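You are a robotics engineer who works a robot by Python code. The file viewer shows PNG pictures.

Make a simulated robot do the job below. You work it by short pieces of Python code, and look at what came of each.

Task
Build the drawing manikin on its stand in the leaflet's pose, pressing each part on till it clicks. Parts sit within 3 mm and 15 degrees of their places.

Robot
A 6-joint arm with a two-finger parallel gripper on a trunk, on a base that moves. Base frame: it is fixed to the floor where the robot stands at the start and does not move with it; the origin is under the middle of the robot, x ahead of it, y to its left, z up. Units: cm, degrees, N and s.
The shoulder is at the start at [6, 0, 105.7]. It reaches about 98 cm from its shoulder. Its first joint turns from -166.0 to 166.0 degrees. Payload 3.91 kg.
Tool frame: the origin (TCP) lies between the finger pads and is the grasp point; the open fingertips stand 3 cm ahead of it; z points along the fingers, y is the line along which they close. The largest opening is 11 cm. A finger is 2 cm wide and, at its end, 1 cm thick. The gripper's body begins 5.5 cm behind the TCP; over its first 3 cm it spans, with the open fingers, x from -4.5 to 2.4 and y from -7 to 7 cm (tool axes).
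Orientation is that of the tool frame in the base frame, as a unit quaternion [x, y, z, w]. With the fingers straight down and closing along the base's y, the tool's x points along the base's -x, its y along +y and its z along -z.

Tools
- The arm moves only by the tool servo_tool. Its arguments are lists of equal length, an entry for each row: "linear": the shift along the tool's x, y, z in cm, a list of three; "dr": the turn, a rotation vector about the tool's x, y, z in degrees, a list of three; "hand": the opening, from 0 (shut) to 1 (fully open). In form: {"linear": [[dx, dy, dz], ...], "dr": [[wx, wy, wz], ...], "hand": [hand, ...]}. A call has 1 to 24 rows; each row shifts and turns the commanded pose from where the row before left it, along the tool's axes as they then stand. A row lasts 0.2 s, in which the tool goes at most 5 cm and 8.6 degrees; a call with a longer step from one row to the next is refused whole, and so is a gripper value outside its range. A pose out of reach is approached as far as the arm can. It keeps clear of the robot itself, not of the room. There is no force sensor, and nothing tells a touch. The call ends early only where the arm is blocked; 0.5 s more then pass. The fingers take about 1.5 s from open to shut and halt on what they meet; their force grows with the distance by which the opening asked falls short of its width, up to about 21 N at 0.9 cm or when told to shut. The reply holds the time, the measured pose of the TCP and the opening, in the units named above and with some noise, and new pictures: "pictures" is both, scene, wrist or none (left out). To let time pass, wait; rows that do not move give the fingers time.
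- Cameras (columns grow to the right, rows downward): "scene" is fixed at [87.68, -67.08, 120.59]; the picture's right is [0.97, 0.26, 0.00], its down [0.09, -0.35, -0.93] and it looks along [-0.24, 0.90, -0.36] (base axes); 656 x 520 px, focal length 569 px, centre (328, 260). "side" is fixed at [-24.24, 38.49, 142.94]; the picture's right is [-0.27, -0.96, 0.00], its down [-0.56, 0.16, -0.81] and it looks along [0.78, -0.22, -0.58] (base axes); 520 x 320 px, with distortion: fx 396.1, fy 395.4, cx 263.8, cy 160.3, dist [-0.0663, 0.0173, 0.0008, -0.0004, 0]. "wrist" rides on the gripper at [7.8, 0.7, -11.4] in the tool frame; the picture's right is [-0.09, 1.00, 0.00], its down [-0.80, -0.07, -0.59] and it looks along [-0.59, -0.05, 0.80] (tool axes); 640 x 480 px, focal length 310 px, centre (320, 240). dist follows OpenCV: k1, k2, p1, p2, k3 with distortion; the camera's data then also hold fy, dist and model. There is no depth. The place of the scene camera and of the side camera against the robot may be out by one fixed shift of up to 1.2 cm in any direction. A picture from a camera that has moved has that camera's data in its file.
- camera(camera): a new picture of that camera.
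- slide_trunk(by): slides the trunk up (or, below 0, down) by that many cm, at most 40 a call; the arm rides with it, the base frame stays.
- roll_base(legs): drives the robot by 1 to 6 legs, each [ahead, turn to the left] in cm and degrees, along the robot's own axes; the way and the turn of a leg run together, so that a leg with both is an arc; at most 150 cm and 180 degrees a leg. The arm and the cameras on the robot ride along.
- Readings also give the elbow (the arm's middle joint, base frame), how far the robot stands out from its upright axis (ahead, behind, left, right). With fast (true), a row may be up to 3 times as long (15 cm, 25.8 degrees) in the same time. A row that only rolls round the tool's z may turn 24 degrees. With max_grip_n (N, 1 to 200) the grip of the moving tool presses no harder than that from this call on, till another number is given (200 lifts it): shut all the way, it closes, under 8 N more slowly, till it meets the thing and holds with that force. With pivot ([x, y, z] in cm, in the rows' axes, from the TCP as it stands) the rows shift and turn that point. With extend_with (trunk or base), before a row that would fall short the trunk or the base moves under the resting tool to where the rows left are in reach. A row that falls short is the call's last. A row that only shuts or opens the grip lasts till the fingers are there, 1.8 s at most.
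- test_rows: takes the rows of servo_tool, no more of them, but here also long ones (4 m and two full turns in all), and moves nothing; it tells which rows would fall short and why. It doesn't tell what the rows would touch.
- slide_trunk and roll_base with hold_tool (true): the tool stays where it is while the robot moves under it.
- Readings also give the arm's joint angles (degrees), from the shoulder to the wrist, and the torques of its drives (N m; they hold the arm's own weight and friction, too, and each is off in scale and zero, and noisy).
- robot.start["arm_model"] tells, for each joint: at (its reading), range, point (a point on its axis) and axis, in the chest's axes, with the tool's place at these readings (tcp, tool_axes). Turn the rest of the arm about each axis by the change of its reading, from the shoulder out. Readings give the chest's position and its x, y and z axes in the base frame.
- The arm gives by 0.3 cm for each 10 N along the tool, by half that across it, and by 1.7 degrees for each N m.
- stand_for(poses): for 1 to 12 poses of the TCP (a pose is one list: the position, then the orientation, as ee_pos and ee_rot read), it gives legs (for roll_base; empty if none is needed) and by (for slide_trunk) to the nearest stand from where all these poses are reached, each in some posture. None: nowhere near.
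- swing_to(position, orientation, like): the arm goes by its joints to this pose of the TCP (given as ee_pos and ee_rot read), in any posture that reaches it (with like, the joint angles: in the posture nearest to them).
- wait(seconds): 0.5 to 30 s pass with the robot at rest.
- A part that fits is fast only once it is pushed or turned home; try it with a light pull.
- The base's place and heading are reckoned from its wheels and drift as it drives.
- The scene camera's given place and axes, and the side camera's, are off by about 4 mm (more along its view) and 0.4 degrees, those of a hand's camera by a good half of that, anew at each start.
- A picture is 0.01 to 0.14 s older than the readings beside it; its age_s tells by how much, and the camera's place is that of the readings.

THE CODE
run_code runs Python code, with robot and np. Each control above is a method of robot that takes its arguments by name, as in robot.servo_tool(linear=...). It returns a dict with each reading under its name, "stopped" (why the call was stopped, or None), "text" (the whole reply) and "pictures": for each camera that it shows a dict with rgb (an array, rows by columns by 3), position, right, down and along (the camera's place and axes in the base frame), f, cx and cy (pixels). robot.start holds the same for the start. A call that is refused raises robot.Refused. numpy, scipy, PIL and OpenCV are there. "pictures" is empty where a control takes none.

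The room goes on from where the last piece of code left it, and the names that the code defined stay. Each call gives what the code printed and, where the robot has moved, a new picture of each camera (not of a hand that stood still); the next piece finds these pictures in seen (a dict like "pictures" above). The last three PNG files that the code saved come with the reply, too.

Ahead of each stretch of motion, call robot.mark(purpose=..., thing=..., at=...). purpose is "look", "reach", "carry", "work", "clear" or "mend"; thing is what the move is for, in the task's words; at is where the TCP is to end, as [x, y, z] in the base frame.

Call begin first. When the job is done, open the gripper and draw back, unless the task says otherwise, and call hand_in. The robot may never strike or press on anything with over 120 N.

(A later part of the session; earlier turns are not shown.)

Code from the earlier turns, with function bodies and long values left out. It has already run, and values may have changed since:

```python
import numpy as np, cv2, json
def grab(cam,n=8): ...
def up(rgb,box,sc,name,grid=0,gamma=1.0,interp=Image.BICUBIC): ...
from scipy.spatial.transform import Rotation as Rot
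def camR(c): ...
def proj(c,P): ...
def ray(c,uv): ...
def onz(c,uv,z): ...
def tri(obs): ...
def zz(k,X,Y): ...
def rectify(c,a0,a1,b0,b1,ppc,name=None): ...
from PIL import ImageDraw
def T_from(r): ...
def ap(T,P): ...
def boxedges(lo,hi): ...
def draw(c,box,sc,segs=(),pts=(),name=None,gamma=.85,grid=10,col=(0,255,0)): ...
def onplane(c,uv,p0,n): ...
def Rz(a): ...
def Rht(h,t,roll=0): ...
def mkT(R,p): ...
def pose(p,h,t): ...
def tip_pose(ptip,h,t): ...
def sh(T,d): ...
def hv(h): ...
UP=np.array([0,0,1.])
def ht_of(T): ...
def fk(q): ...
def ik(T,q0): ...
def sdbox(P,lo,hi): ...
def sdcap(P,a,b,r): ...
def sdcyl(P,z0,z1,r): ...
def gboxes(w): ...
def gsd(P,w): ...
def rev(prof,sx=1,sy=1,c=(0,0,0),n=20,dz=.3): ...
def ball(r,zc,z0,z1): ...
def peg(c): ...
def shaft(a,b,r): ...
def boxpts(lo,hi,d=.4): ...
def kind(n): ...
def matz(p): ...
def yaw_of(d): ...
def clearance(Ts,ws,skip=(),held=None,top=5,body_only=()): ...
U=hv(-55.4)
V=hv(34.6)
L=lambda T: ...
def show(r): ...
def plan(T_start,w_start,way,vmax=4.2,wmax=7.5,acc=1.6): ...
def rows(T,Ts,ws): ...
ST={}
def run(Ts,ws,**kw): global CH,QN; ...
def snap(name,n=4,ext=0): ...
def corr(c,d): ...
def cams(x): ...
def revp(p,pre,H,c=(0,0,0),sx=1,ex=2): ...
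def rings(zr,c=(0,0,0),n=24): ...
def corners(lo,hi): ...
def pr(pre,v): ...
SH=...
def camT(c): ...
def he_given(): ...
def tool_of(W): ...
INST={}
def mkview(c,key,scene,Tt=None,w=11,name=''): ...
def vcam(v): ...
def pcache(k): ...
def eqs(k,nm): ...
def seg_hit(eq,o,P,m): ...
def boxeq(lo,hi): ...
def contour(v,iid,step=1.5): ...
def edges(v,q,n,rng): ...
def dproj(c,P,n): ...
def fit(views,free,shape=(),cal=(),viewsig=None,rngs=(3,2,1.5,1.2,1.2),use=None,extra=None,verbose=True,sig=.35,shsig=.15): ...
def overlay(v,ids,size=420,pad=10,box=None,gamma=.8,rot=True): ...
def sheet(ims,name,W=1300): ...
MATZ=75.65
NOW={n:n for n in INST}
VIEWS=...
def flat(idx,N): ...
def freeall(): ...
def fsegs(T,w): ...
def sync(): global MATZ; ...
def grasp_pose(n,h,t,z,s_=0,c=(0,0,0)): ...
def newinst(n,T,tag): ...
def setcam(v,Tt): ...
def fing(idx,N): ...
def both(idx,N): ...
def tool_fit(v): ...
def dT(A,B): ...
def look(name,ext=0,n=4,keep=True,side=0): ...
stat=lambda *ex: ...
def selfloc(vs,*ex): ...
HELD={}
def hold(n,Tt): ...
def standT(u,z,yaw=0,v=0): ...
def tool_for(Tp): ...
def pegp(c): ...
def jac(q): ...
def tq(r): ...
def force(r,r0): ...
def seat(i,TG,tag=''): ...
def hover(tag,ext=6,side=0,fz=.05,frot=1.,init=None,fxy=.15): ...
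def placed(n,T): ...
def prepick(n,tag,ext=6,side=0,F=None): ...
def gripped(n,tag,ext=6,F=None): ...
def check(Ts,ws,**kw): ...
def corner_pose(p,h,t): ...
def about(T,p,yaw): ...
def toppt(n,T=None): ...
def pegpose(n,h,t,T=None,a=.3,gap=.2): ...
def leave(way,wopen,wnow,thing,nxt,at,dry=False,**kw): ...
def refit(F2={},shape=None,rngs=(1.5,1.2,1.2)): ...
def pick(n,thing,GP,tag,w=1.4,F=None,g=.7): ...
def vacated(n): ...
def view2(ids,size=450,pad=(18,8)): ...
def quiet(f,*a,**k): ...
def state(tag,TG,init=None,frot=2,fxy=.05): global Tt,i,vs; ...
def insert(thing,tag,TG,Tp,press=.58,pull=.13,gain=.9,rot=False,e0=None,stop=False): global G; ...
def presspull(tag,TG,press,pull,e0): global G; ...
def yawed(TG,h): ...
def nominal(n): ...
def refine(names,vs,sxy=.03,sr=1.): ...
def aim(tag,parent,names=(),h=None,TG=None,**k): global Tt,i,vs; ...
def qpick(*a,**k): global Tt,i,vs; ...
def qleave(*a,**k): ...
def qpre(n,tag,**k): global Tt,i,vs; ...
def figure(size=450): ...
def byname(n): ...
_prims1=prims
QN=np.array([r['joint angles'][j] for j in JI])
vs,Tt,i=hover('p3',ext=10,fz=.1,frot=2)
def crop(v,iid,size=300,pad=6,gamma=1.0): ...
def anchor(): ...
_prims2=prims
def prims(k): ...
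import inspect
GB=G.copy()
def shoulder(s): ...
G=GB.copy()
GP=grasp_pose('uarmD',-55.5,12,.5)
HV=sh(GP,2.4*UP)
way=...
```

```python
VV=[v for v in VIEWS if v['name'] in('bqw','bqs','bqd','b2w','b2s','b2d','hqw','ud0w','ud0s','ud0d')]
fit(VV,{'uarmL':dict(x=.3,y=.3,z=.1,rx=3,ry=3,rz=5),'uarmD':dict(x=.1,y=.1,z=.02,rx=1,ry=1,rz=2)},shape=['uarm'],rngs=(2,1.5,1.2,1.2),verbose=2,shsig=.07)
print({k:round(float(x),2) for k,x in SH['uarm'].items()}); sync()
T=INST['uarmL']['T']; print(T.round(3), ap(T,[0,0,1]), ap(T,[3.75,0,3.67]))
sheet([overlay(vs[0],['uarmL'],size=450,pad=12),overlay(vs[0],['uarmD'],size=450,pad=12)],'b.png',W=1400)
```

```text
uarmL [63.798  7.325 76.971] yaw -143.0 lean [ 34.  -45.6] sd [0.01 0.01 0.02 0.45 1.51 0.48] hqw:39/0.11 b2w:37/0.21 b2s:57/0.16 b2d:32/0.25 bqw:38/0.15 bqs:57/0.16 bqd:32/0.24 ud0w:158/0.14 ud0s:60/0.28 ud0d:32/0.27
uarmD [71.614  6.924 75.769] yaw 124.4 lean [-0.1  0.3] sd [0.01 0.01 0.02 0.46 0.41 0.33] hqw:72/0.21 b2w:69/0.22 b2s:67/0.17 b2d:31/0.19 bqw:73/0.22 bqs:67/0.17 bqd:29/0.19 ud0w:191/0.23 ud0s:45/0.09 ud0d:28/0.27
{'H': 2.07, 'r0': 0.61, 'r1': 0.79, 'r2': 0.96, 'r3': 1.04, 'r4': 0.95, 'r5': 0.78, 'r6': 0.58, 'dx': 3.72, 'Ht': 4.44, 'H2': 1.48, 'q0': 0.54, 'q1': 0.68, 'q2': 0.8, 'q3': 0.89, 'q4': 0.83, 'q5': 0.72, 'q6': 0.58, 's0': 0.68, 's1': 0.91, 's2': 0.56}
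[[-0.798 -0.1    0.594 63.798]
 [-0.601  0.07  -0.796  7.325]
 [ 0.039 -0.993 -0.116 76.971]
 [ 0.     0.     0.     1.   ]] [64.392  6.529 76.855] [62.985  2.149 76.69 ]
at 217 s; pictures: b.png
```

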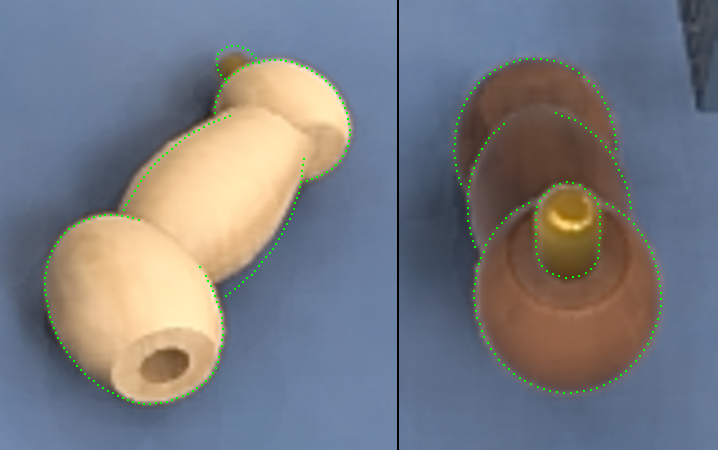

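```python
T=INST['uarmD']['T']; INST['uarmD']['T']=mkT(Rz(124.3),[71.615,6.90,75.765])
GP=grasp_pose('uarmD',-55.6,12,.5,s_=.1)
qpick('uarmD','dark upper arm',GP,'ud1',w=3.0); view2(['uarmD'],420); print(HELD['T'].round(3))
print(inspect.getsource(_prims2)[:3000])
```

```text
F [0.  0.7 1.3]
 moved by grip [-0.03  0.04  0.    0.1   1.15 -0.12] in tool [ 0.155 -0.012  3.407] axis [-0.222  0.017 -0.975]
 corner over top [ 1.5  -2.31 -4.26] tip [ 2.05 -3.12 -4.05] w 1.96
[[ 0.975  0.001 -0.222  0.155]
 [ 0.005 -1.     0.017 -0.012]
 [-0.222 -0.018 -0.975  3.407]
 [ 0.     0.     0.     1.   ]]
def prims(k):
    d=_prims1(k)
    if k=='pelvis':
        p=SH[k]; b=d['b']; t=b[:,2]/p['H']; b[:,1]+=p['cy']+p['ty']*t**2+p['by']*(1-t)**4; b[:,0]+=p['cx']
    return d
at 219 s; pictures: scene, wrist, side, a.png
```

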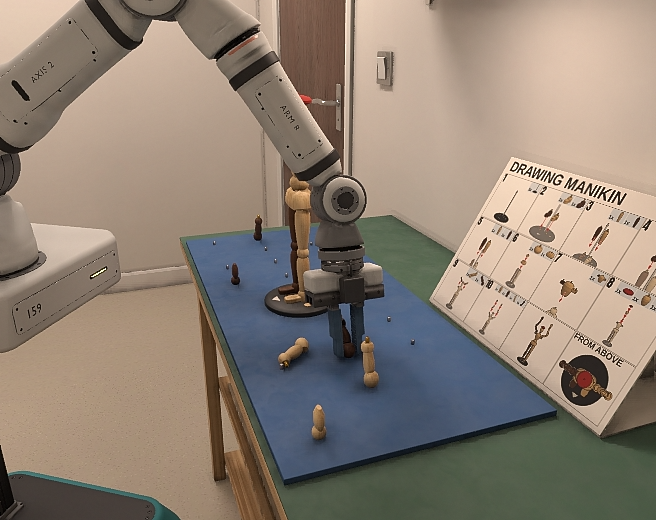

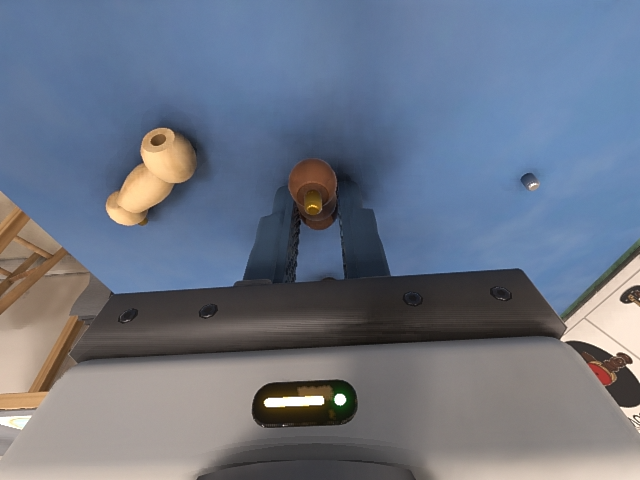

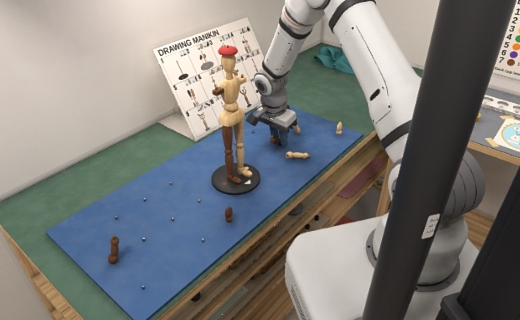

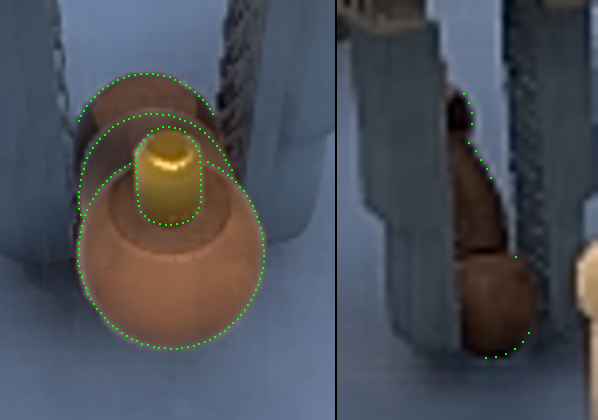

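```python
vacated('uarmD')
Rp=INST[NOW['uarmD']]['T'][:3,:3]
TG=mkT(Rz(124.6),shoulder(-1)); GT=tool_for(TG); print(ht_of(GT),GT[:3,3])
GT=mkT(Rht(-55.4,12.3),GT[:3,3]); GT=sh(GT,TG[:3,3]-(GT@HELD['T'])[:3,3]); print(dT(GT@HELD['T'],TG))
A=ST['T']; HV=sh(GT,1.6*UP)
way=[dict(T=sh(A,2*UP),v=1.2,r=.7),dict(T=sh(A,20*UP+1*U-5*V),r=7),dict(T=sh(GT,5*UP+17*U-8*V),r=6),dict(T=sh(GT,4.5*UP-1.2*U-7*V),r=3),dict(T=sh(GT,3.8*UP-.4*U),r=1.5,v=2.5),dict(T=HV,v=1.2)]
Ts,ws=plan(A,0,way); check(Ts,[2.]*len(Ts),held=('uarmD',HELD['T'],'pin_uarmD'),top=7)
```

```text
[-55.133  12.822   0.983] [ 56.326  27.607 107.314]
[ 0.    0.    0.   -0.13  1.1  -0.26]
21 rows; ik err 0.00 qend [-39.  16.  99. -13.  67.  99.] max dq [5. 5. 4. 2. 4. 5.] J6 range 30.0 69.0
 clear(49): pin_uarmD 0.75 tip+@0; chest 0.85 held@48; mat 1.00 tip+@0; head 1.88 held@46; beret 2.19 fin+@46; neck 2.38 held@48; pin_waist 3.23 tip+@0
 arm clear (3.7, 'fore2', 0)
at 219 s; pictures: none, as the robot has not moved
```

```python
robot.mark(purpose='carry',thing='dark upper arm',at=[float(x) for x in GT[:3,3]])
r=quiet(run,Ts,ws,pictures='none'); R0=r; print(r['stopped'])
anchor()
TG=aim('ud2','chest',['head','beret'],TG=TG,sr=.3); view2(['uarmD','chest'],520)
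```

```text
None
  chest base [-0.    0.19 22.06] top [ 0.    0.19 28.08]
  head base [-0.01  0.18 29.7 ] top [-0.01  0.18 33.92]
  beret base [ 0.    0.2  33.93] top [ 0.    0.2  35.33]
ud2 tool-cmd [-0.02  0.11  0.05  0.04  0.19 -0.02] slip [-0.02  0.01  0.02 -0.36  0.55  0.46] w 1.96
 part-seat [-0.04  0.12  1.69 -0.46  1.84  0.18] via grip [-0.02  0.11  1.67 -0.09  1.29 -0.28]
at 223 s; pictures: scene, wrist, side, a.png
```

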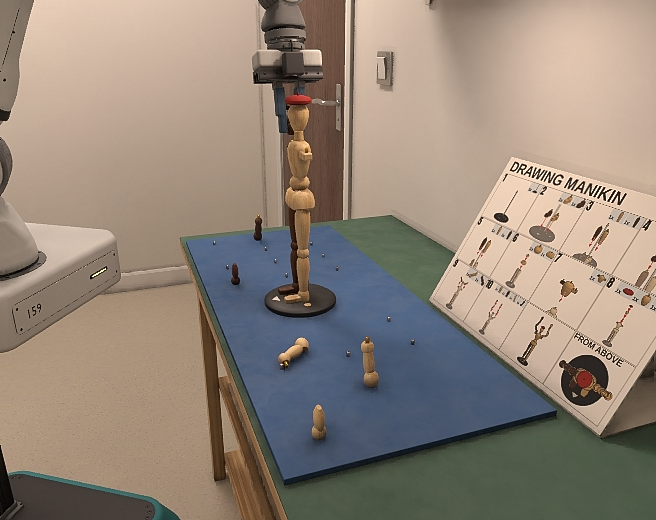

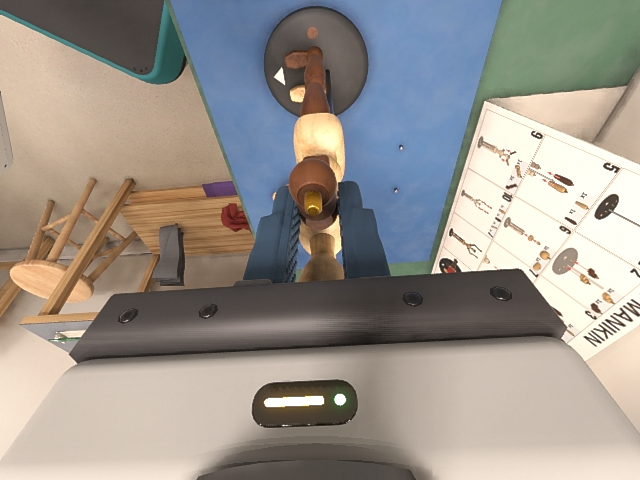

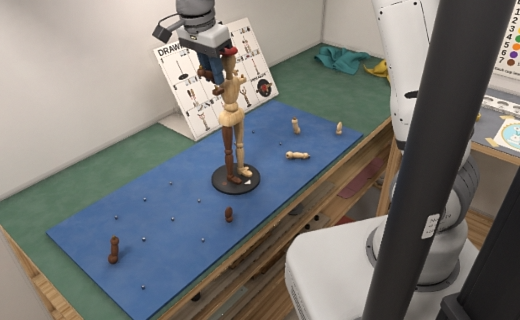

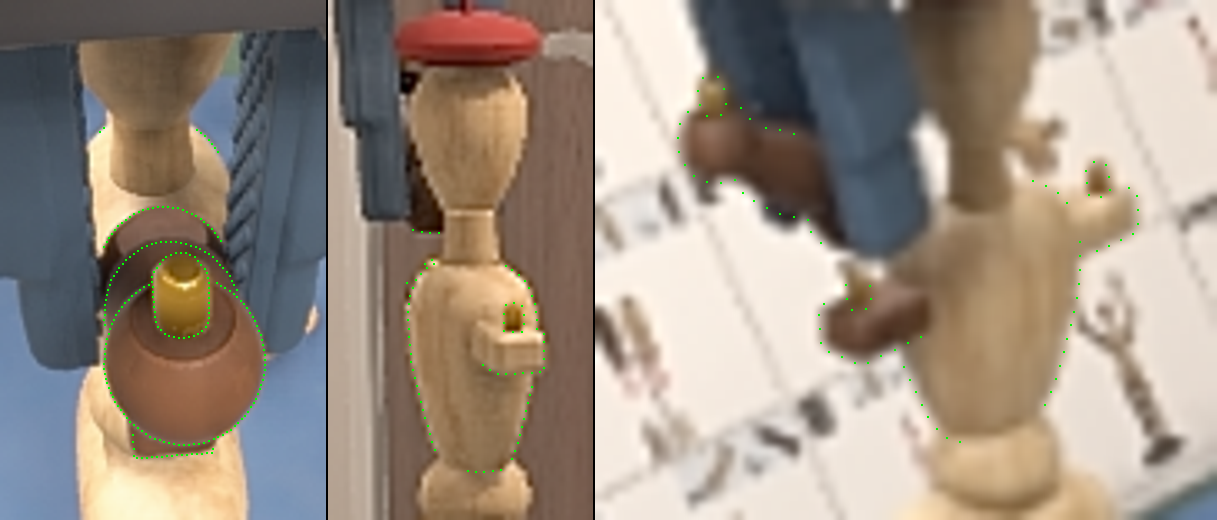

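```python
VV=[v for v in VIEWS if v['name'] in('b2w','hqw')]
ims=[]
for v in VV:
    for s in(-1,1):
        q=proj(vcam(v),shoulder(s)+.4*UP); ims.append(overlay(v,[NOW['chest']],size=330,box=(int(q[0])-16,int(q[1])-16,int(q[0])+16,int(q[1])+16)))
sheet(ims,'a.png',W=1400)
```

```text
at 223 s; pictures: a.png
```

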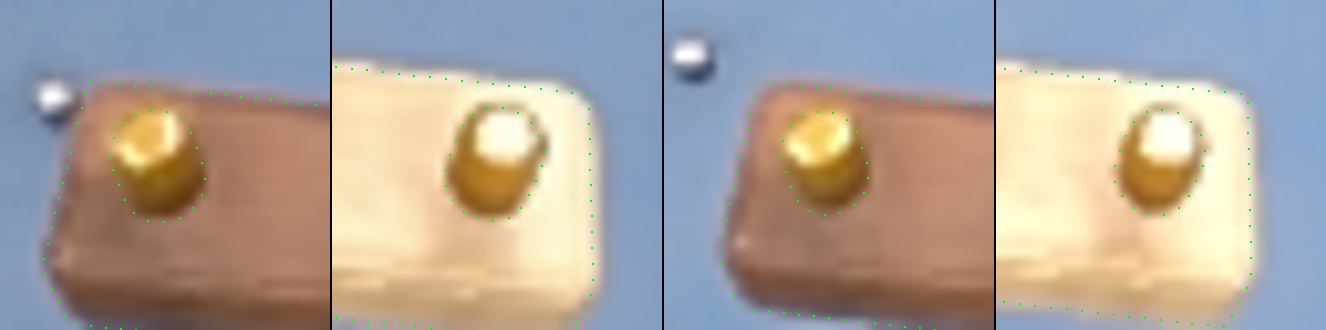

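```python
ok=insert('dark upper arm','ud',TG,INST[i]['T'],press=.55,pull=.14,rot=(.6,.6,0)); print(ok)
view2(['uarmD','chest'],520)
```

```text
on peg: F [ 0.7 -0.9 -0.2] dz 0.23
udp F [ 2.4 -0.3 -8.4] give 0.54 part in seat [0.11 0.   0.01] [ 1.3 -2.1  0.3] slip [-0.05  0.01  0.09  0.73  2.39  0.71] w 2.0
udq F [ 0.8 -1.   5.5] give -0.06 part in seat [0.12 0.   0.12] [ 1.2 -3.   0.4] slip [-0.09  0.09  0.16  1.53  2.62  0.69] w 2.0
rose 0.11
False
at 226 s; pictures: scene, wrist, side, a.png
```

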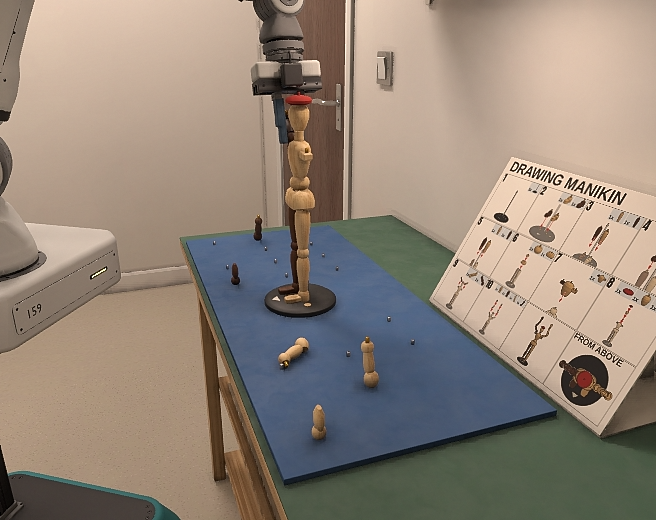

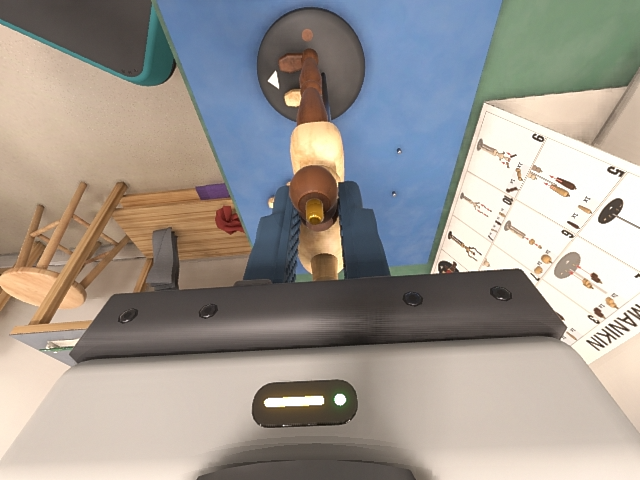

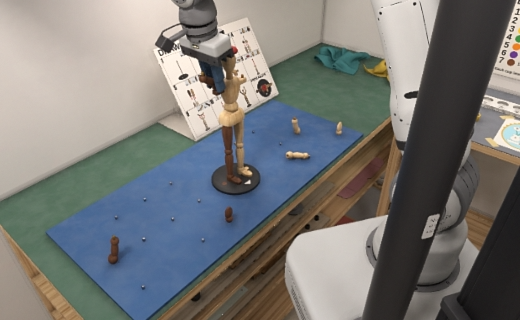

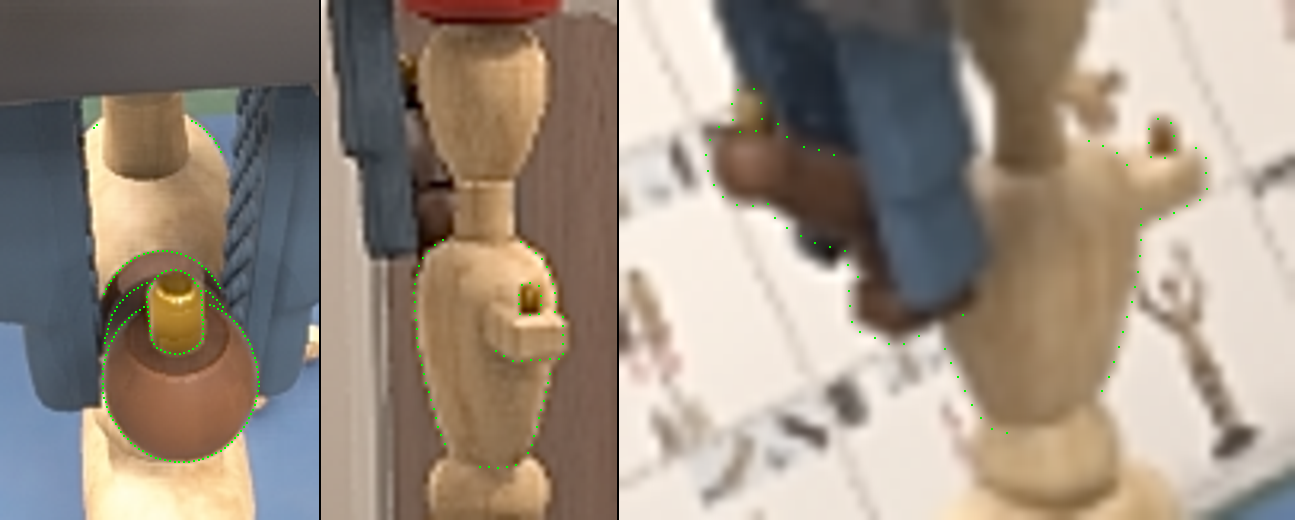

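```python
def vw(tag): return [v for v in VIEWS if v['name'] in(tag+'w',tag+'s',tag+'d')]
ims=[]
for tag in('ud2','udp','udq'):
    VV=vw(tag); j=VV[0]['scene']['uarmD']; print(tag,j,'tool fit-cmd',dT(tool_fit(VV[0]),VV[0]['cmd']),'ee-cmd',dT(VV[0]['ee'],VV[0]['cmd']),'cmd',VV[0]['cmd'][:3,3].round(2))
    if tag=='ud2': continue
    keep=INST[j]['T'].copy()
    for F in (dict(z=.3,rz=3),dict(z=.3,rx=3,ry=3,rz=3)):
        INST[j]['T']=TG.copy(); fit(VV,{j:F},rngs=(3,2,1.5,1.2),verbose=2); D=np.linalg.inv(TG)@INST[j]['T']; print('   ',D[:3,3].round(2),Rot.from_matrix(D[:3,:3]).as_rotvec(degrees=True).round(1))
    INST[j]['T']=TG.copy(); ims+=[overlay(VV[0],[j,NOW['chest']],size=600,box=(282,140,348,240)),overlay(VV[2],[j],size=300,pad=5)]
sheet(ims,'a.png',W=1600)
```

```text
ud2 uarmD@ud2 tool fit-cmd [-0.02  0.11  0.05  0.04  0.19 -0.02] ee-cmd [-0.08  0.04  0.12 -0.07  0.14 -0.12] cmd [ 56.39  27.62 108.92]
udp uarmD@udp tool fit-cmd [-0.07  0.19  0.54  0.14 -0.15 -0.14] ee-cmd [-0.05  0.09  0.6  -0.01 -0.1  -0.13] cmd [ 56.36  27.5  106.67]
uarmD@udp [ 56.696  27.144 104.11 ] yaw 123.6 lean [0. 0.] sd [0.01 0.05] udpw:168/0.28 udpd:28/0.35
    [-0.   -0.    0.18] [ 0.  0. -1.]
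uarmD@udp [ 56.696  27.144 103.855] yaw 124.7 lean [ 1.6 -0.9] sd [0.01 0.18 0.26 0.35] udpw:160/0.22 udpd:27/0.30
    [-0.   -0.   -0.08] [ 0.8 -1.6  0.1]
udq uarmD@udq tool fit-cmd [-0.03  0.11 -0.06  0.13  0.01 -0.06] ee-cmd [-0.1   0.03 -0.04  0.1   0.1  -0.14] cmd [ 56.36  27.5  107.31]
uarmD@udq [ 56.696  27.144 104.008] yaw 123.9 lean [0. 0.] sd [0.01 0.09] udqw:114/0.40 udqd:22/0.60
    [-0.   -0.    0.07] [ 0.   0.  -0.7]
uarmD@udq [ 56.696  27.144 104.005] yaw 125.0 lean [0.8 0.6] sd [0.01 0.21 0.3  0.42] udqw:121/0.36 udqd:21/0.56
    [-0.   -0.    0.07] [1.  0.  0.4]
at 226 s; pictures: a.png
```

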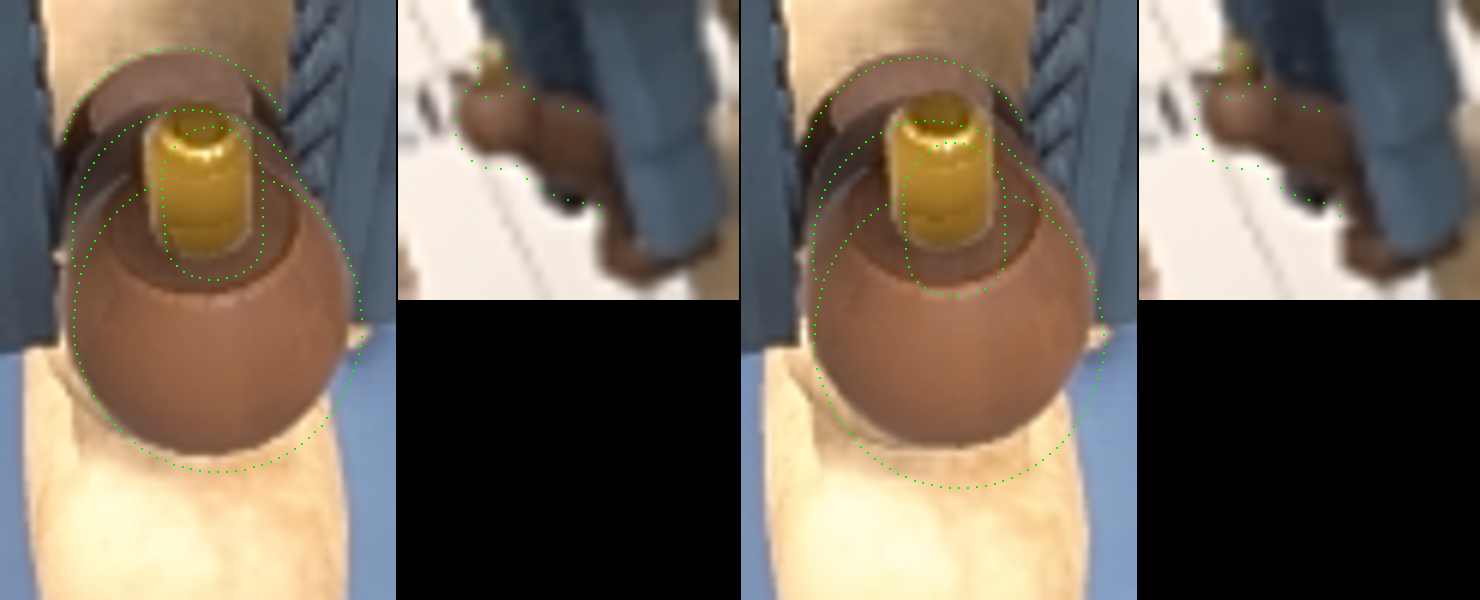

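```python
ims=[]
for tag in('ud1','ud2','udp','udq'):
    v=vw(tag)[0]; im=up(v['c']['rgb'],(285,150,345,240),6,None,gamma=.7).rotate(180); d=ImageDraw.Draw(im)
    for y in range(0,540,30): d.line([(0,y),(12,y)],fill=(0,255,0)); d.line([(178,y),(182,y)],fill=(0,255,0))
    ims.append(im)
    g=np.asarray(v['c']['rgb'],float)[:,315:321].mean(1)
    print(tag,np.round(g[218:234,1]).astype(int))
sheet(ims,'a.png',W=1600)
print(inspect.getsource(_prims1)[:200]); 
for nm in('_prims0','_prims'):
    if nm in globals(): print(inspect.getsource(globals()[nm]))
```

```text
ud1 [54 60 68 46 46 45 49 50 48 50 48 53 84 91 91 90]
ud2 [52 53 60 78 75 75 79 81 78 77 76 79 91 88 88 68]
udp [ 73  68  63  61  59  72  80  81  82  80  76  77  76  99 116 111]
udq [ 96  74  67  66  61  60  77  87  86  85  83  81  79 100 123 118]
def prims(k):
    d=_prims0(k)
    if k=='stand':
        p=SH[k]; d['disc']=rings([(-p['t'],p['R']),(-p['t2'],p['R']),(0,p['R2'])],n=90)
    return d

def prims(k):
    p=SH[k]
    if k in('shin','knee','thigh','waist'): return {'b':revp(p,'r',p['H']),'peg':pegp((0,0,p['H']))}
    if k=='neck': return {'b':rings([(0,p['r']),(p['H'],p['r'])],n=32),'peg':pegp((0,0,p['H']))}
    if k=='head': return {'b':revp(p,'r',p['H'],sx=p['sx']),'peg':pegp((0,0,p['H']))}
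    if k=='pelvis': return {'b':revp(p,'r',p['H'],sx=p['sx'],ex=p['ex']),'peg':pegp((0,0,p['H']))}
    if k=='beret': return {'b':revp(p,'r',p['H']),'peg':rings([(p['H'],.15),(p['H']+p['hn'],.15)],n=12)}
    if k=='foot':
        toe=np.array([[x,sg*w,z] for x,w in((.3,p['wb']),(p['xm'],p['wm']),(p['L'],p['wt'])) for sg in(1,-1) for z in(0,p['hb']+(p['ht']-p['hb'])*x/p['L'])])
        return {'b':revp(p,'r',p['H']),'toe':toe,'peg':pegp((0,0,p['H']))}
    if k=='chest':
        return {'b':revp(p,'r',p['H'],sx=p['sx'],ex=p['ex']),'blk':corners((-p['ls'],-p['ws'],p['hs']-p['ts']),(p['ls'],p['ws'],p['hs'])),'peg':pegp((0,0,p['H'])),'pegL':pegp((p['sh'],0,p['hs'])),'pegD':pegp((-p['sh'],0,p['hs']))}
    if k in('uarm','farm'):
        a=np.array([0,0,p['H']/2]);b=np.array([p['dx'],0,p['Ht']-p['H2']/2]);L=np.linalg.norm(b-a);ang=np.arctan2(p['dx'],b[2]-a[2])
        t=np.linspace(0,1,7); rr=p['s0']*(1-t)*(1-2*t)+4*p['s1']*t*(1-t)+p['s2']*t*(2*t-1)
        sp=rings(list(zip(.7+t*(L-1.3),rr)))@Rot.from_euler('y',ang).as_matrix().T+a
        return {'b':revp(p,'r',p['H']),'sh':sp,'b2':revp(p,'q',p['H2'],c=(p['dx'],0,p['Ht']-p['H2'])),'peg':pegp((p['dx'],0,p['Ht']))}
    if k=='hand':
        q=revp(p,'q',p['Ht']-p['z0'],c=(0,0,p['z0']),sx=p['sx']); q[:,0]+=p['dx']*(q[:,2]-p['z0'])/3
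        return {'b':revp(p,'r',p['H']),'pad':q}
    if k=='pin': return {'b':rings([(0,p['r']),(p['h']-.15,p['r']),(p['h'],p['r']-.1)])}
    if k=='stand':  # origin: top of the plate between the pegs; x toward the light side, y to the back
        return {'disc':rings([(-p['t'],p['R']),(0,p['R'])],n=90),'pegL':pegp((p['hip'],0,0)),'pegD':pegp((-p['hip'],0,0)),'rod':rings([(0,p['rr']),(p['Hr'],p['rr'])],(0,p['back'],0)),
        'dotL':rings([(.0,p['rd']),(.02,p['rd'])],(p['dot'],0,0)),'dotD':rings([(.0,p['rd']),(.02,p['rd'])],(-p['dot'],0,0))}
at 226 s; pictures: a.png
```

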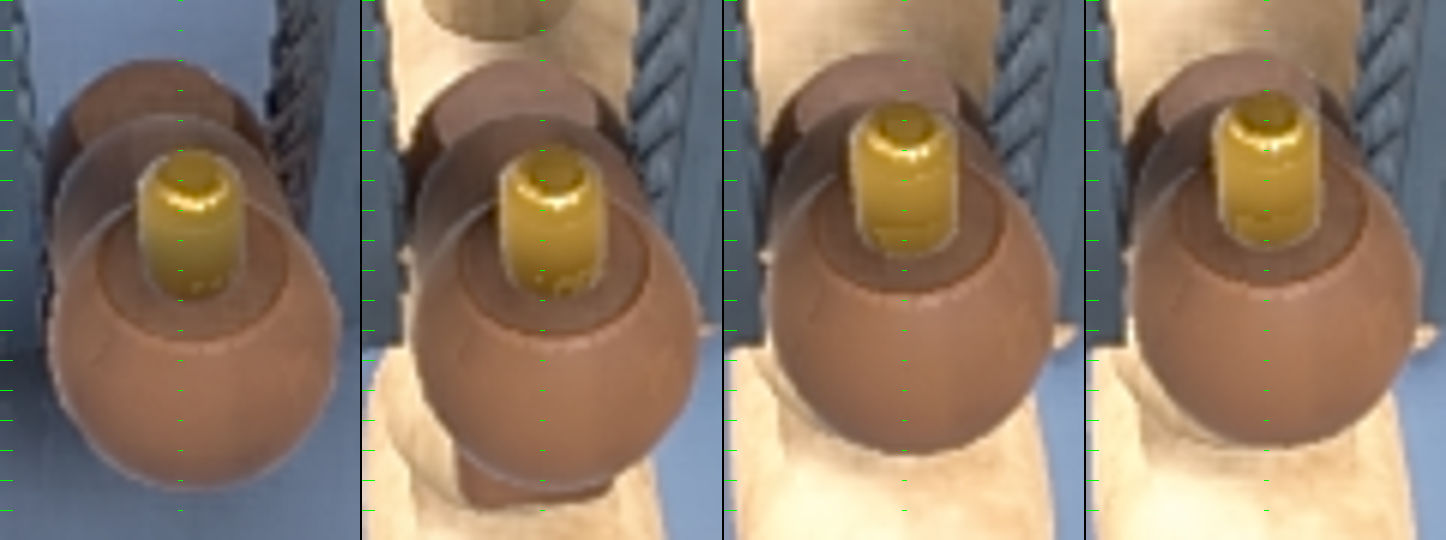

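```python
_prims3=prims
def prims(k):
    d=_prims3(k)
    if k in('uarm','farm'):
        p=SH[k]; a=np.array([0,0,p['H']/2]);b=np.array([p['dx'],0,p['Ht']-p['H2']/2]);L=np.linalg.norm(b-a);e=(b-a)/L;nrm=np.array([-e[2],0,e[0]])
        s=(d['sh']-a)@e/L; d['sh']=d['sh']+np.outer(p['o0']*(1-s)+p['o1']*s,nrm)
    return d
for k in('uarm','farm'): SH[k]['o0']=0.;SH[k]['o1']=0.
SH['uarm'].update(dx=3.53,Ht=4.59)
Rd=Rot.from_euler('y',2.5,degrees=True).as_matrix()
for j in('uarmD','uarmD@ud1','uarmD@ud2','uarmL'): INST[j]['T']=INST[j]['T']@mkT(Rd,[0,0,0])
for j in('uarmD@udp','uarmD@udq'): INST[j]['T']=mkT(Rz(124.6),TG[:3,3])
VV=[v for v in VIEWS if v['name'] in('bqw','bqs','bqd','b2w','b2s','b2d','hqw','ud0w','ud0s','ud0d','ud1w','ud1s','ud2w','ud2s','ud2d','udpw','udpd','udps','udqw','udqs','udqd')]
F={'uarmL':dict(x=.3,y=.3,z=.1,rx=4,ry=4,rz=5),'uarmD':dict(x=.1,y=.1,z=.03,rx=2,ry=2,rz=2),'uarmD@ud1':dict(x=.1,y=.1,z=.03,rx=2,ry=2,rz=2),'uarmD@ud2':dict(x=.1,y=.1,z=.05,rx=2,ry=2,rz=2),
 'uarmD@udp':dict(x=.03,y=.03,z=.1,rx=1,ry=1,rz=2),'uarmD@udq':dict(x=.03,y=.03,z=.1,rx=1,ry=1,rz=2)}
fit(VV,F,shape=['uarm'],rngs=(3,2,1.5,1.2,1.2),verbose=2,shsig=.12)
print({k:round(float(x),2) for k,x in SH['uarm'].items()}); sync(); print(TG[:3,3])
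T=INST['uarmL']['T']; print(T.round(3))
sheet([overlay(vw('ud1')[0],['uarmL'],size=450,pad=12),overlay(vw('ud1')[1],['uarmL'],size=450,pad=6),overlay(vw('udq')[0],['uarmD@udq'],size=450,pad=12),overlay(vw('udq')[2],['uarmD@udq'],size=450,pad=6)],'b.png',W=1700)
```

```text
uarmL [63.872  7.31  77.093] yaw -144.7 lean [ 30.2 -46.5] sd [0.01 0.01 0.01 0.21 0.8  0.32] hqw:41/0.11 b2w:39/0.18 b2s:56/0.09 b2d:26/0.22 bqw:41/0.10 bqs:56/0.09 bqd:27/0.24 ud0w:207/0.12 ud0s:59/0.08 ud0d:26/0.22 ud1w:233/0.16 ud1s:59/0.08 ud2s:57/0.09 ud2d:26/0.23 udpw:1/0.31 udps:58/0.08 udpd:26/0.22 udqs:56/0.09 udqd:27/0.23
uarmD [71.635  6.886 75.77 ] yaw 124.6 lean [-1.4  2.5] sd [0.01 0.01 0.02 0.41 0.42 0.37] hqw:74/0.22 b2w:70/0.25 b2s:68/0.19 b2d:27/0.17 bqw:73/0.21 bqs:68/0.18 bqd:28/0.17 ud0w:199/0.22 ud0s:45/0.12 ud0d:24/0.25
uarmD@ud1 [71.604  6.889 75.761] yaw 124.8 lean [0.4 2.6] sd [0.01 0.02 0.02 0.37 0.35 0.33] ud1w:203/0.22 ud1s:17/0.15
uarmD@ud2 [ 56.68   27.227 105.626] yaw 124.9 lean [0.4 2.6] sd [0.02 0.02 0.02 0.36 0.35 0.32] ud2w:199/0.24 ud2s:4/0.06 ud2d:28/0.22
uarmD@udp [ 56.682  27.181 103.912] yaw 124.4 lean [0.2 0.7] sd [0.01 0.02 0.02 0.35 0.34 0.33] udpw:189/0.19 udpd:25/0.34
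uarmD@udq [ 56.689  27.157 103.992] yaw 124.7 lean [0.8 0.2] sd [0.01 0.02 0.02 0.34 0.31 0.31] udqw:188/0.16 udqd:27/0.29
{'H': 2.07, 'r0': 0.64, 'r1': 0.81, 'r2': 0.97, 'r3': 1.05, 'r4': 0.95, 'r5': 0.79, 'r6': 0.62, 'dx': 3.59, 'Ht': 4.64, 'H2': 1.48, 'q0': 0.58, 'q1': 0.72, 'q2': 0.82, 'q3': 0.9, 'q4': 0.82, 'q5': 0.7, 'q6': 0.56, 's0': 0.58, 's1': 0.9, 's2': 0.55, 'o0': 0.18, 'o1': -0.02}
[ 56.696  27.144 103.934]
[[-0.806 -0.269  0.527 63.872]
 [-0.572  0.125 -0.811  7.31 ]
 [ 0.152 -0.955 -0.255 77.093]
 [ 0.     0.     0.     1.   ]]
at 226 s; pictures: b.png
```

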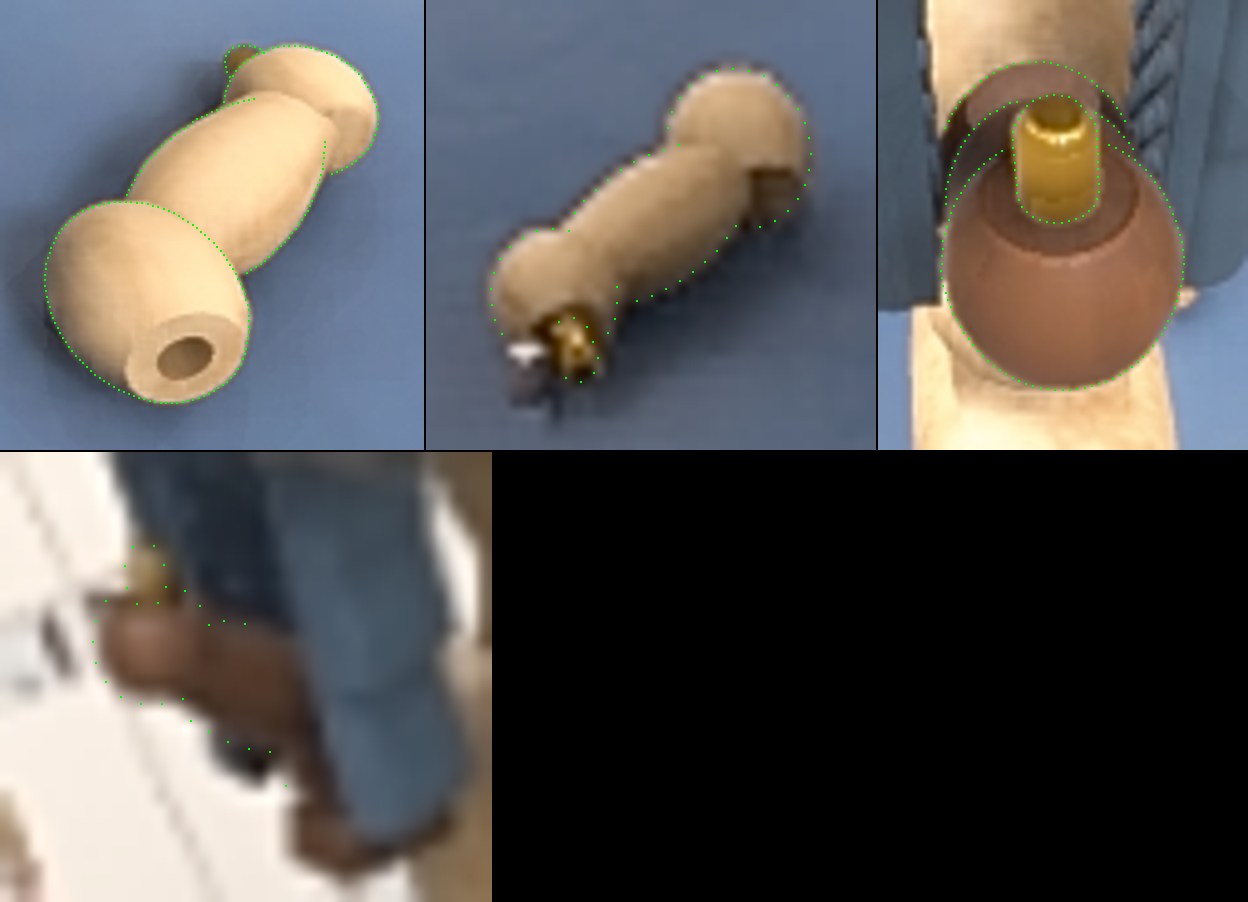

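```python
GD=G.copy(); placed('uarmD',mkT(Rz(124.6),TG[:3,3]))
VL=[v for v in VIEWS if v['name'] in('bqw','bqs','bqd','ud0w','ud0s','ud0d','ud1w','ud1s','udqs','udqd')]
for _ in range(2): fit(VL,{'uarmL':dict(x=.3,y=.3,z=.1,rx=6,ry=6,rz=5)},rngs=(1.5,1.2,1.2),verbose=1)
sync(); TL=INST['uarmL']['T']; p=SH['uarm']; print(TL.round(3))
ca=np.array([0,0,p['H']/2]); cb=np.array([p['dx'],0,p['Ht']-p['H2']/2]); e=(cb-ca)/np.linalg.norm(cb-ca); nrm=np.array([-e[2],0,e[0]])
mid=(ca+cb)/2+.08*nrm; eS=(cb-.02*nrm)-(ca+.18*nrm); eS/=np.linalg.norm(eS)
midW=ap(TL,mid); eW=TL[:3,:3]@eS; print('mid',midW,'dir',eW,yaw_of(eW))
TGL=mkT(Rz(-55.4),shoulder(1))
def allik(T):
    out=[]
    for q5 in(-150,-90,-30,30,90,150):
        for q6 in(-60,60):
            for q7 in(-120,0,120):
                q,er=ik(T,np.array([-20,15,110,q5,q6,q7.__float__()]))
                if er<1e-2 and not any(np.abs(q-o).max()<2 for o in out): out.append(q)
    return out
for h in(yaw_of(eW)+180,yaw_of(eW)):
  for t in(-30,-15,0,15,30):
    R=Rht(h,t); GP=mkT(R,midW-2.4*R[:,2]); GT=TGL@np.linalg.inv(TL)@GP
    print(round(h),t,'pick',ik(GP,QN)[0].round(),'| place z',GT[:3,2].round(2),'x',GT[:3,0].round(2),[q.round().astype(int).tolist() for q in allik(GT)])
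```

```text
uarmL [63.875  7.31  77.103] yaw -144.6 lean [ 30.1 -46.4] sd [0.   0.01 0.01 0.19 0.64 0.06] 
uarmL [63.875  7.31  77.105] yaw -144.5 lean [ 30.1 -46.4] sd [0.   0.01 0.01 0.19 0.63 0.06] 
[[-0.804 -0.279  0.525 63.875]
 [-0.573  0.128 -0.81   7.31 ]
 [ 0.158 -0.952 -0.263 77.105]
 [ 0.     0.     0.     1.   ]]
mid [63.799  4.263 76.716] dir [-0.34  -0.94  -0.027] -109.898507467198
70 -30 pick [-16.  50. 100. -30.  53. -31.] | place z [0.82 0.24 0.52] x [ 0.03 -0.93  0.37] []
70 -15 pick [-11.  45. 107. -21.  38. -42.] | place z [0.78 0.47 0.4 ] x [ 0.25 -0.83  0.49] [[-15, 35, 144, -16, -113, -122]]
70 0 pick [ -5.  42. 112.  -0.  26. -65.] | place z [0.69 0.67 0.26] x [ 0.44 -0.68  0.58] [[-6, 30, 143, -37, -99, -122], [-6, 30, 143, 143, 99, 58]]
70 15 pick [   1.   41.  116. -141.  -23.   72.] | place z [0.56 0.82 0.1 ] x [ 0.6  -0.49  0.63] [[0, 25, 138, -56, -86, -115], [0, 25, 138, 124, 86, 65]]
70 30 pick [   8.   43.  118. -110.  -31.   37.] | place z [ 0.38  0.92 -0.06] x [ 0.73 -0.26  0.64] [[3, 22, 131, -74, -78, -104], [3, 22, 131, 106, 78, 76]]
-110 -30 pick [  8.  43. 118.  70.  31.  37.] | place z [ 0.38  0.92 -0.06] x [-0.73  0.26 -0.64] [[3, 22, 131, -74, -78, 76], [3, 22, 131, 106, 78, -104]]
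-110 -15 pick [  1.  41. 116.  39.  23.  72.] | place z [0.56 0.82 0.1 ] x [-0.6   0.49 -0.63] [[0, 25, 138, -56, -86, 65], [0, 25, 138, 124, 86, -115]]
-110 0 pick [ -5.  42. 112.  -0.  26. 115.] | place z [0.69 0.67 0.26] x [-0.44  0.68 -0.58] [[-6, 30, 143, -37, -99, 58], [-6, 30, 143, 143, 99, -122]]
-110 15 pick [-11.  45. 107. -21.  38. 138.] | place z [0.78 0.47 0.4 ] x [-0.25  0.83 -0.49] [[-15, 35, 144, -16, -113, 58]]
-110 30 pick [-16.  50. 100. -30.  53. 149.] | place z [0.82 0.24 0.52] x [-0.03  0.93 -0.37] []
at 226 s; pictures: none, as the robot has not moved
```

```python
def lying_grip(t=-17,tipz=.5):
    TL=INST[NOW['uarmL']]['T']; m=ap(TL,mid); h=yaw_of(TL[:3,:3]@eS); R=Rht(h,t)
    s=(m[2]-MATZ-tipz)/(-R[2,2]); tip=m+s*R[:,2]; return mkT(R,tip-3*R[:,2])
GP=lying_grip(); HV=sh(GP,-2.8*GP[:3,2]); print(ht_of(GP),GP[:3,3],(np.linalg.inv(GP)@TL@np.r_[mid,1])[:3])
print('pick',clearance([GP],[3.2],skip=('uarmL',)), clearance([GP],[3.0],top=2))
HT=np.linalg.inv(GP)@TL; GT=TGL@np.linalg.inv(HT); print(GT.round(2))
print('place',clearance([GT,sh(GT,-.5*UP),GT],[1.8,1.8,3.2],skip=('uarmL',),top=6),[q.round() for q in allik(GT)])
G=GD.copy()
way=[dict(T=sh(G,-4.6*G[:3,2]),w=3.2,v=2,r=1.2),dict(T=pose(G[:3,3]+5*UP-1*U-8*V,-60,9),w=3.2,r=3.5),dict(T=pose(G[:3,3]-3*UP+18*U-11*V,-90,-4),w=3.3,r=7),dict(T=sh(GP,-9*GP[:3,2]),w=3.4,r=4),dict(T=HV,w=3.4,v=2)]
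leave(way,3.2,2.,'dark upper arm','light upper arm',GP,dry=True,top=7)
```

```text
[-109.899  -17.       0.   ] [63.548  3.569 79.13 ] [-0.     0.     2.524]
pick mat 0.21 tip+@0; pin4 2.29 tip+@0; pin_uarmD 5.29 tip+@0; farmL 5.77 rail@0; pin_waist 10.89 tip+@0 mat 0.21 tip+@0; uarmL 0.59 tip-@0
[[ -0.62  -0.57   0.53  61.03]
 [  0.46   0.29   0.84  16.63]
 [ -0.63   0.77   0.08 106.25]
 [  0.     0.     0.     1.  ]]
place chest 0.95 tip-@1; head 2.20 tip+@2; neck 3.05 tip+@2; beret 3.77 tip+@2; waist 6.84 tip-@1; uarmD 7.24 tip+@2 [array([  1.,  25., 137., -58., -85.,  66.]), array([   1.,   25.,  137.,  122.,   85., -114.])]
21 rows; ik err 0.00 qend [  3.  37. 117.  40.  26.  70.] max dq [7. 5. 6. 7. 6. 5.] J6 range 26.0 69.0
 clear(47): uarmD -0.08 tip+@1; chest 0.31 tip+@1; beret 1.44 box@1; uarmL 1.78 tip-@46; head 2.30 box@1; neck 2.46 tip+@0; pin4 2.83 tip+@46
 arm clear (10.2, 'fore2', 2)
at 226 s; pictures: none, as the robot has not moved
```

```python
qleave(way,3.2,2.,'dark upper arm','light upper arm',GP,top=7)
qpre('uarmL','ul0',F=dict(x=.2,y=.2,z=.05,rx=3,ry=3,rz=4))
j=NOW['uarmD']; fit(vs[1:],{j:dict(x=.1,y=.1,z=.2,rx=2,ry=2,rz=3)},rngs=(2,1.5,1.2)); print('uarmD vs seat',dT(INST[j]['T'],mkT(Rz(124.6),shoulder(-1))))
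sheet([overlay(vs[0],['uarmL'],size=420,pad=15),crop(vs[1],j,420,10),crop(vs[2],j,420,8),overlay(vs[2],[j,NOW['chest']],size=420,pad=5)],'a.png',W=1700)
```

```text
21 rows; ik err 0.00 qend [  3.  37. 117.  40.  26.  70.] max dq [7. 5. 6. 7. 6. 5.] J6 range 26.0 69.0
 clear(47): uarmD -0.08 tip+@1; chest 0.31 tip+@1; beret 1.44 box@1; uarmL 1.78 tip-@46; head 2.30 box@1; neck 2.46 tip+@0; pin4 2.83 tip+@46
 arm clear (10.2, 'fore2', 2)
 tool fit-cmd [-0.01  0.1   0.03  0.03 -0.04  0.16]
uarmL [63.757  7.181 77.071] yaw -145.1 lean [ 30.6 -46.5] sd [0.01 0.01 0.03 0.46 1.39 0.15] ul0w:190/0.17 ul0s:38/0.36 ul0d:18/0.45
 moved [-0.12 -0.13 -0.03  0.17 -3.18 -0.34]
uarmD@on [ 56.69   27.149 103.957] yaw 124.8 lean [-0.1 -0.1] sd [0.08 0.05 0.06 1.11 1.31 1.94] ul0s:8/0.26 ul0d:40/0.15
uarmD vs seat [-0.01  0.01  0.02  0.1  -0.1   0.21]
at 231 s; pictures: scene, wrist, side, a.png
```

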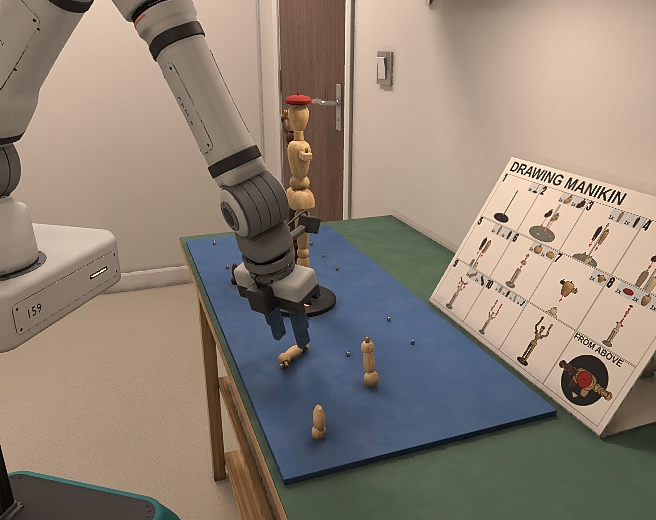

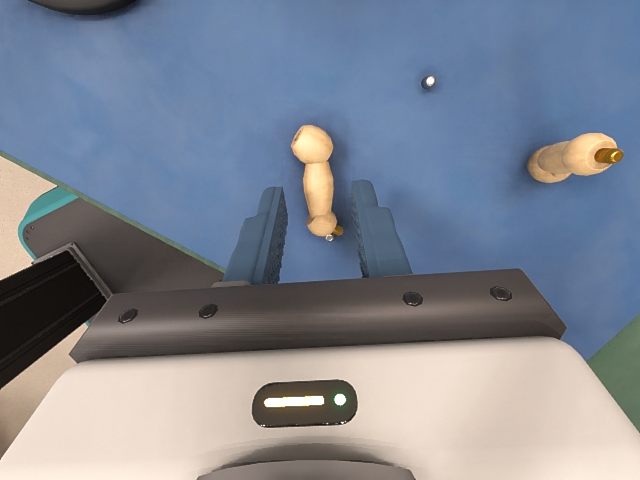

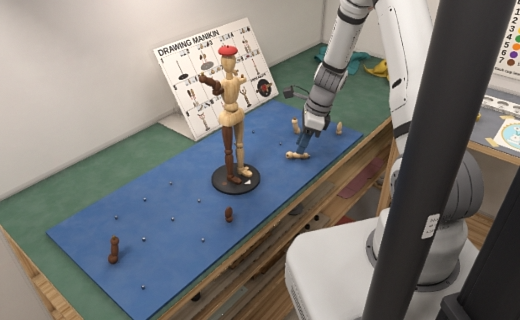

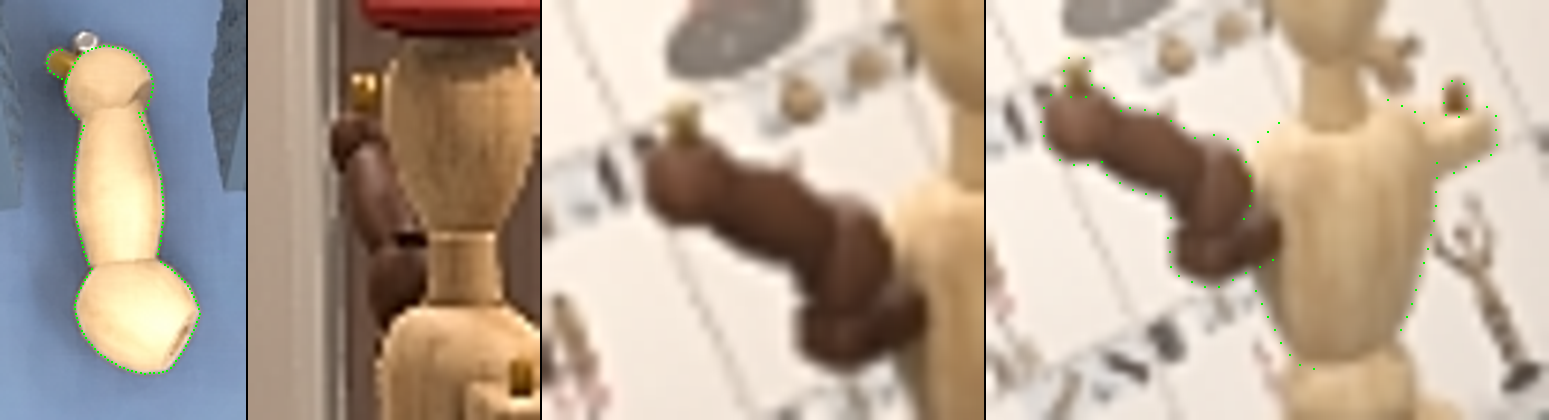

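```python
INST[NOW['uarmD']]['T']=mkT(Rz(124.6),shoulder(-1))
GP=lying_grip(tipz=.52); print(dT(GP,ST['T']))
qpick('uarmL','light upper arm',GP,'ul1',w=2.8,F=dict(x=.2,y=.2,z=.05,rx=3,ry=4,rz=4)); view2(['uarmL'],420); print(HELD['T'].round(3), ap(HELD['T'],mid))
```

```text
[ 0.15  0.62 -2.66  0.    0.   -0.23]
F [-2.1 -1.   3.4]
 moved by grip [ 0.11  0.12 -0.01 -1.14 -1.7   0.03] in tool [ 2.91  -0.995  3.14 ] axis [-0.615  0.788  0.025]
 corner over top [0.72 3.73 0.17] tip [ 0.39  2.83 -0.13] w 1.63
[[-0.748 -0.248 -0.615  2.91 ]
 [-0.573 -0.224  0.788 -0.995]
 [-0.333  0.942  0.025  3.14 ]
 [ 0.     0.     0.     1.   ]] [ 0.048 -0.002  2.621]
at 233 s; pictures: scene, wrist, side, a.png
```

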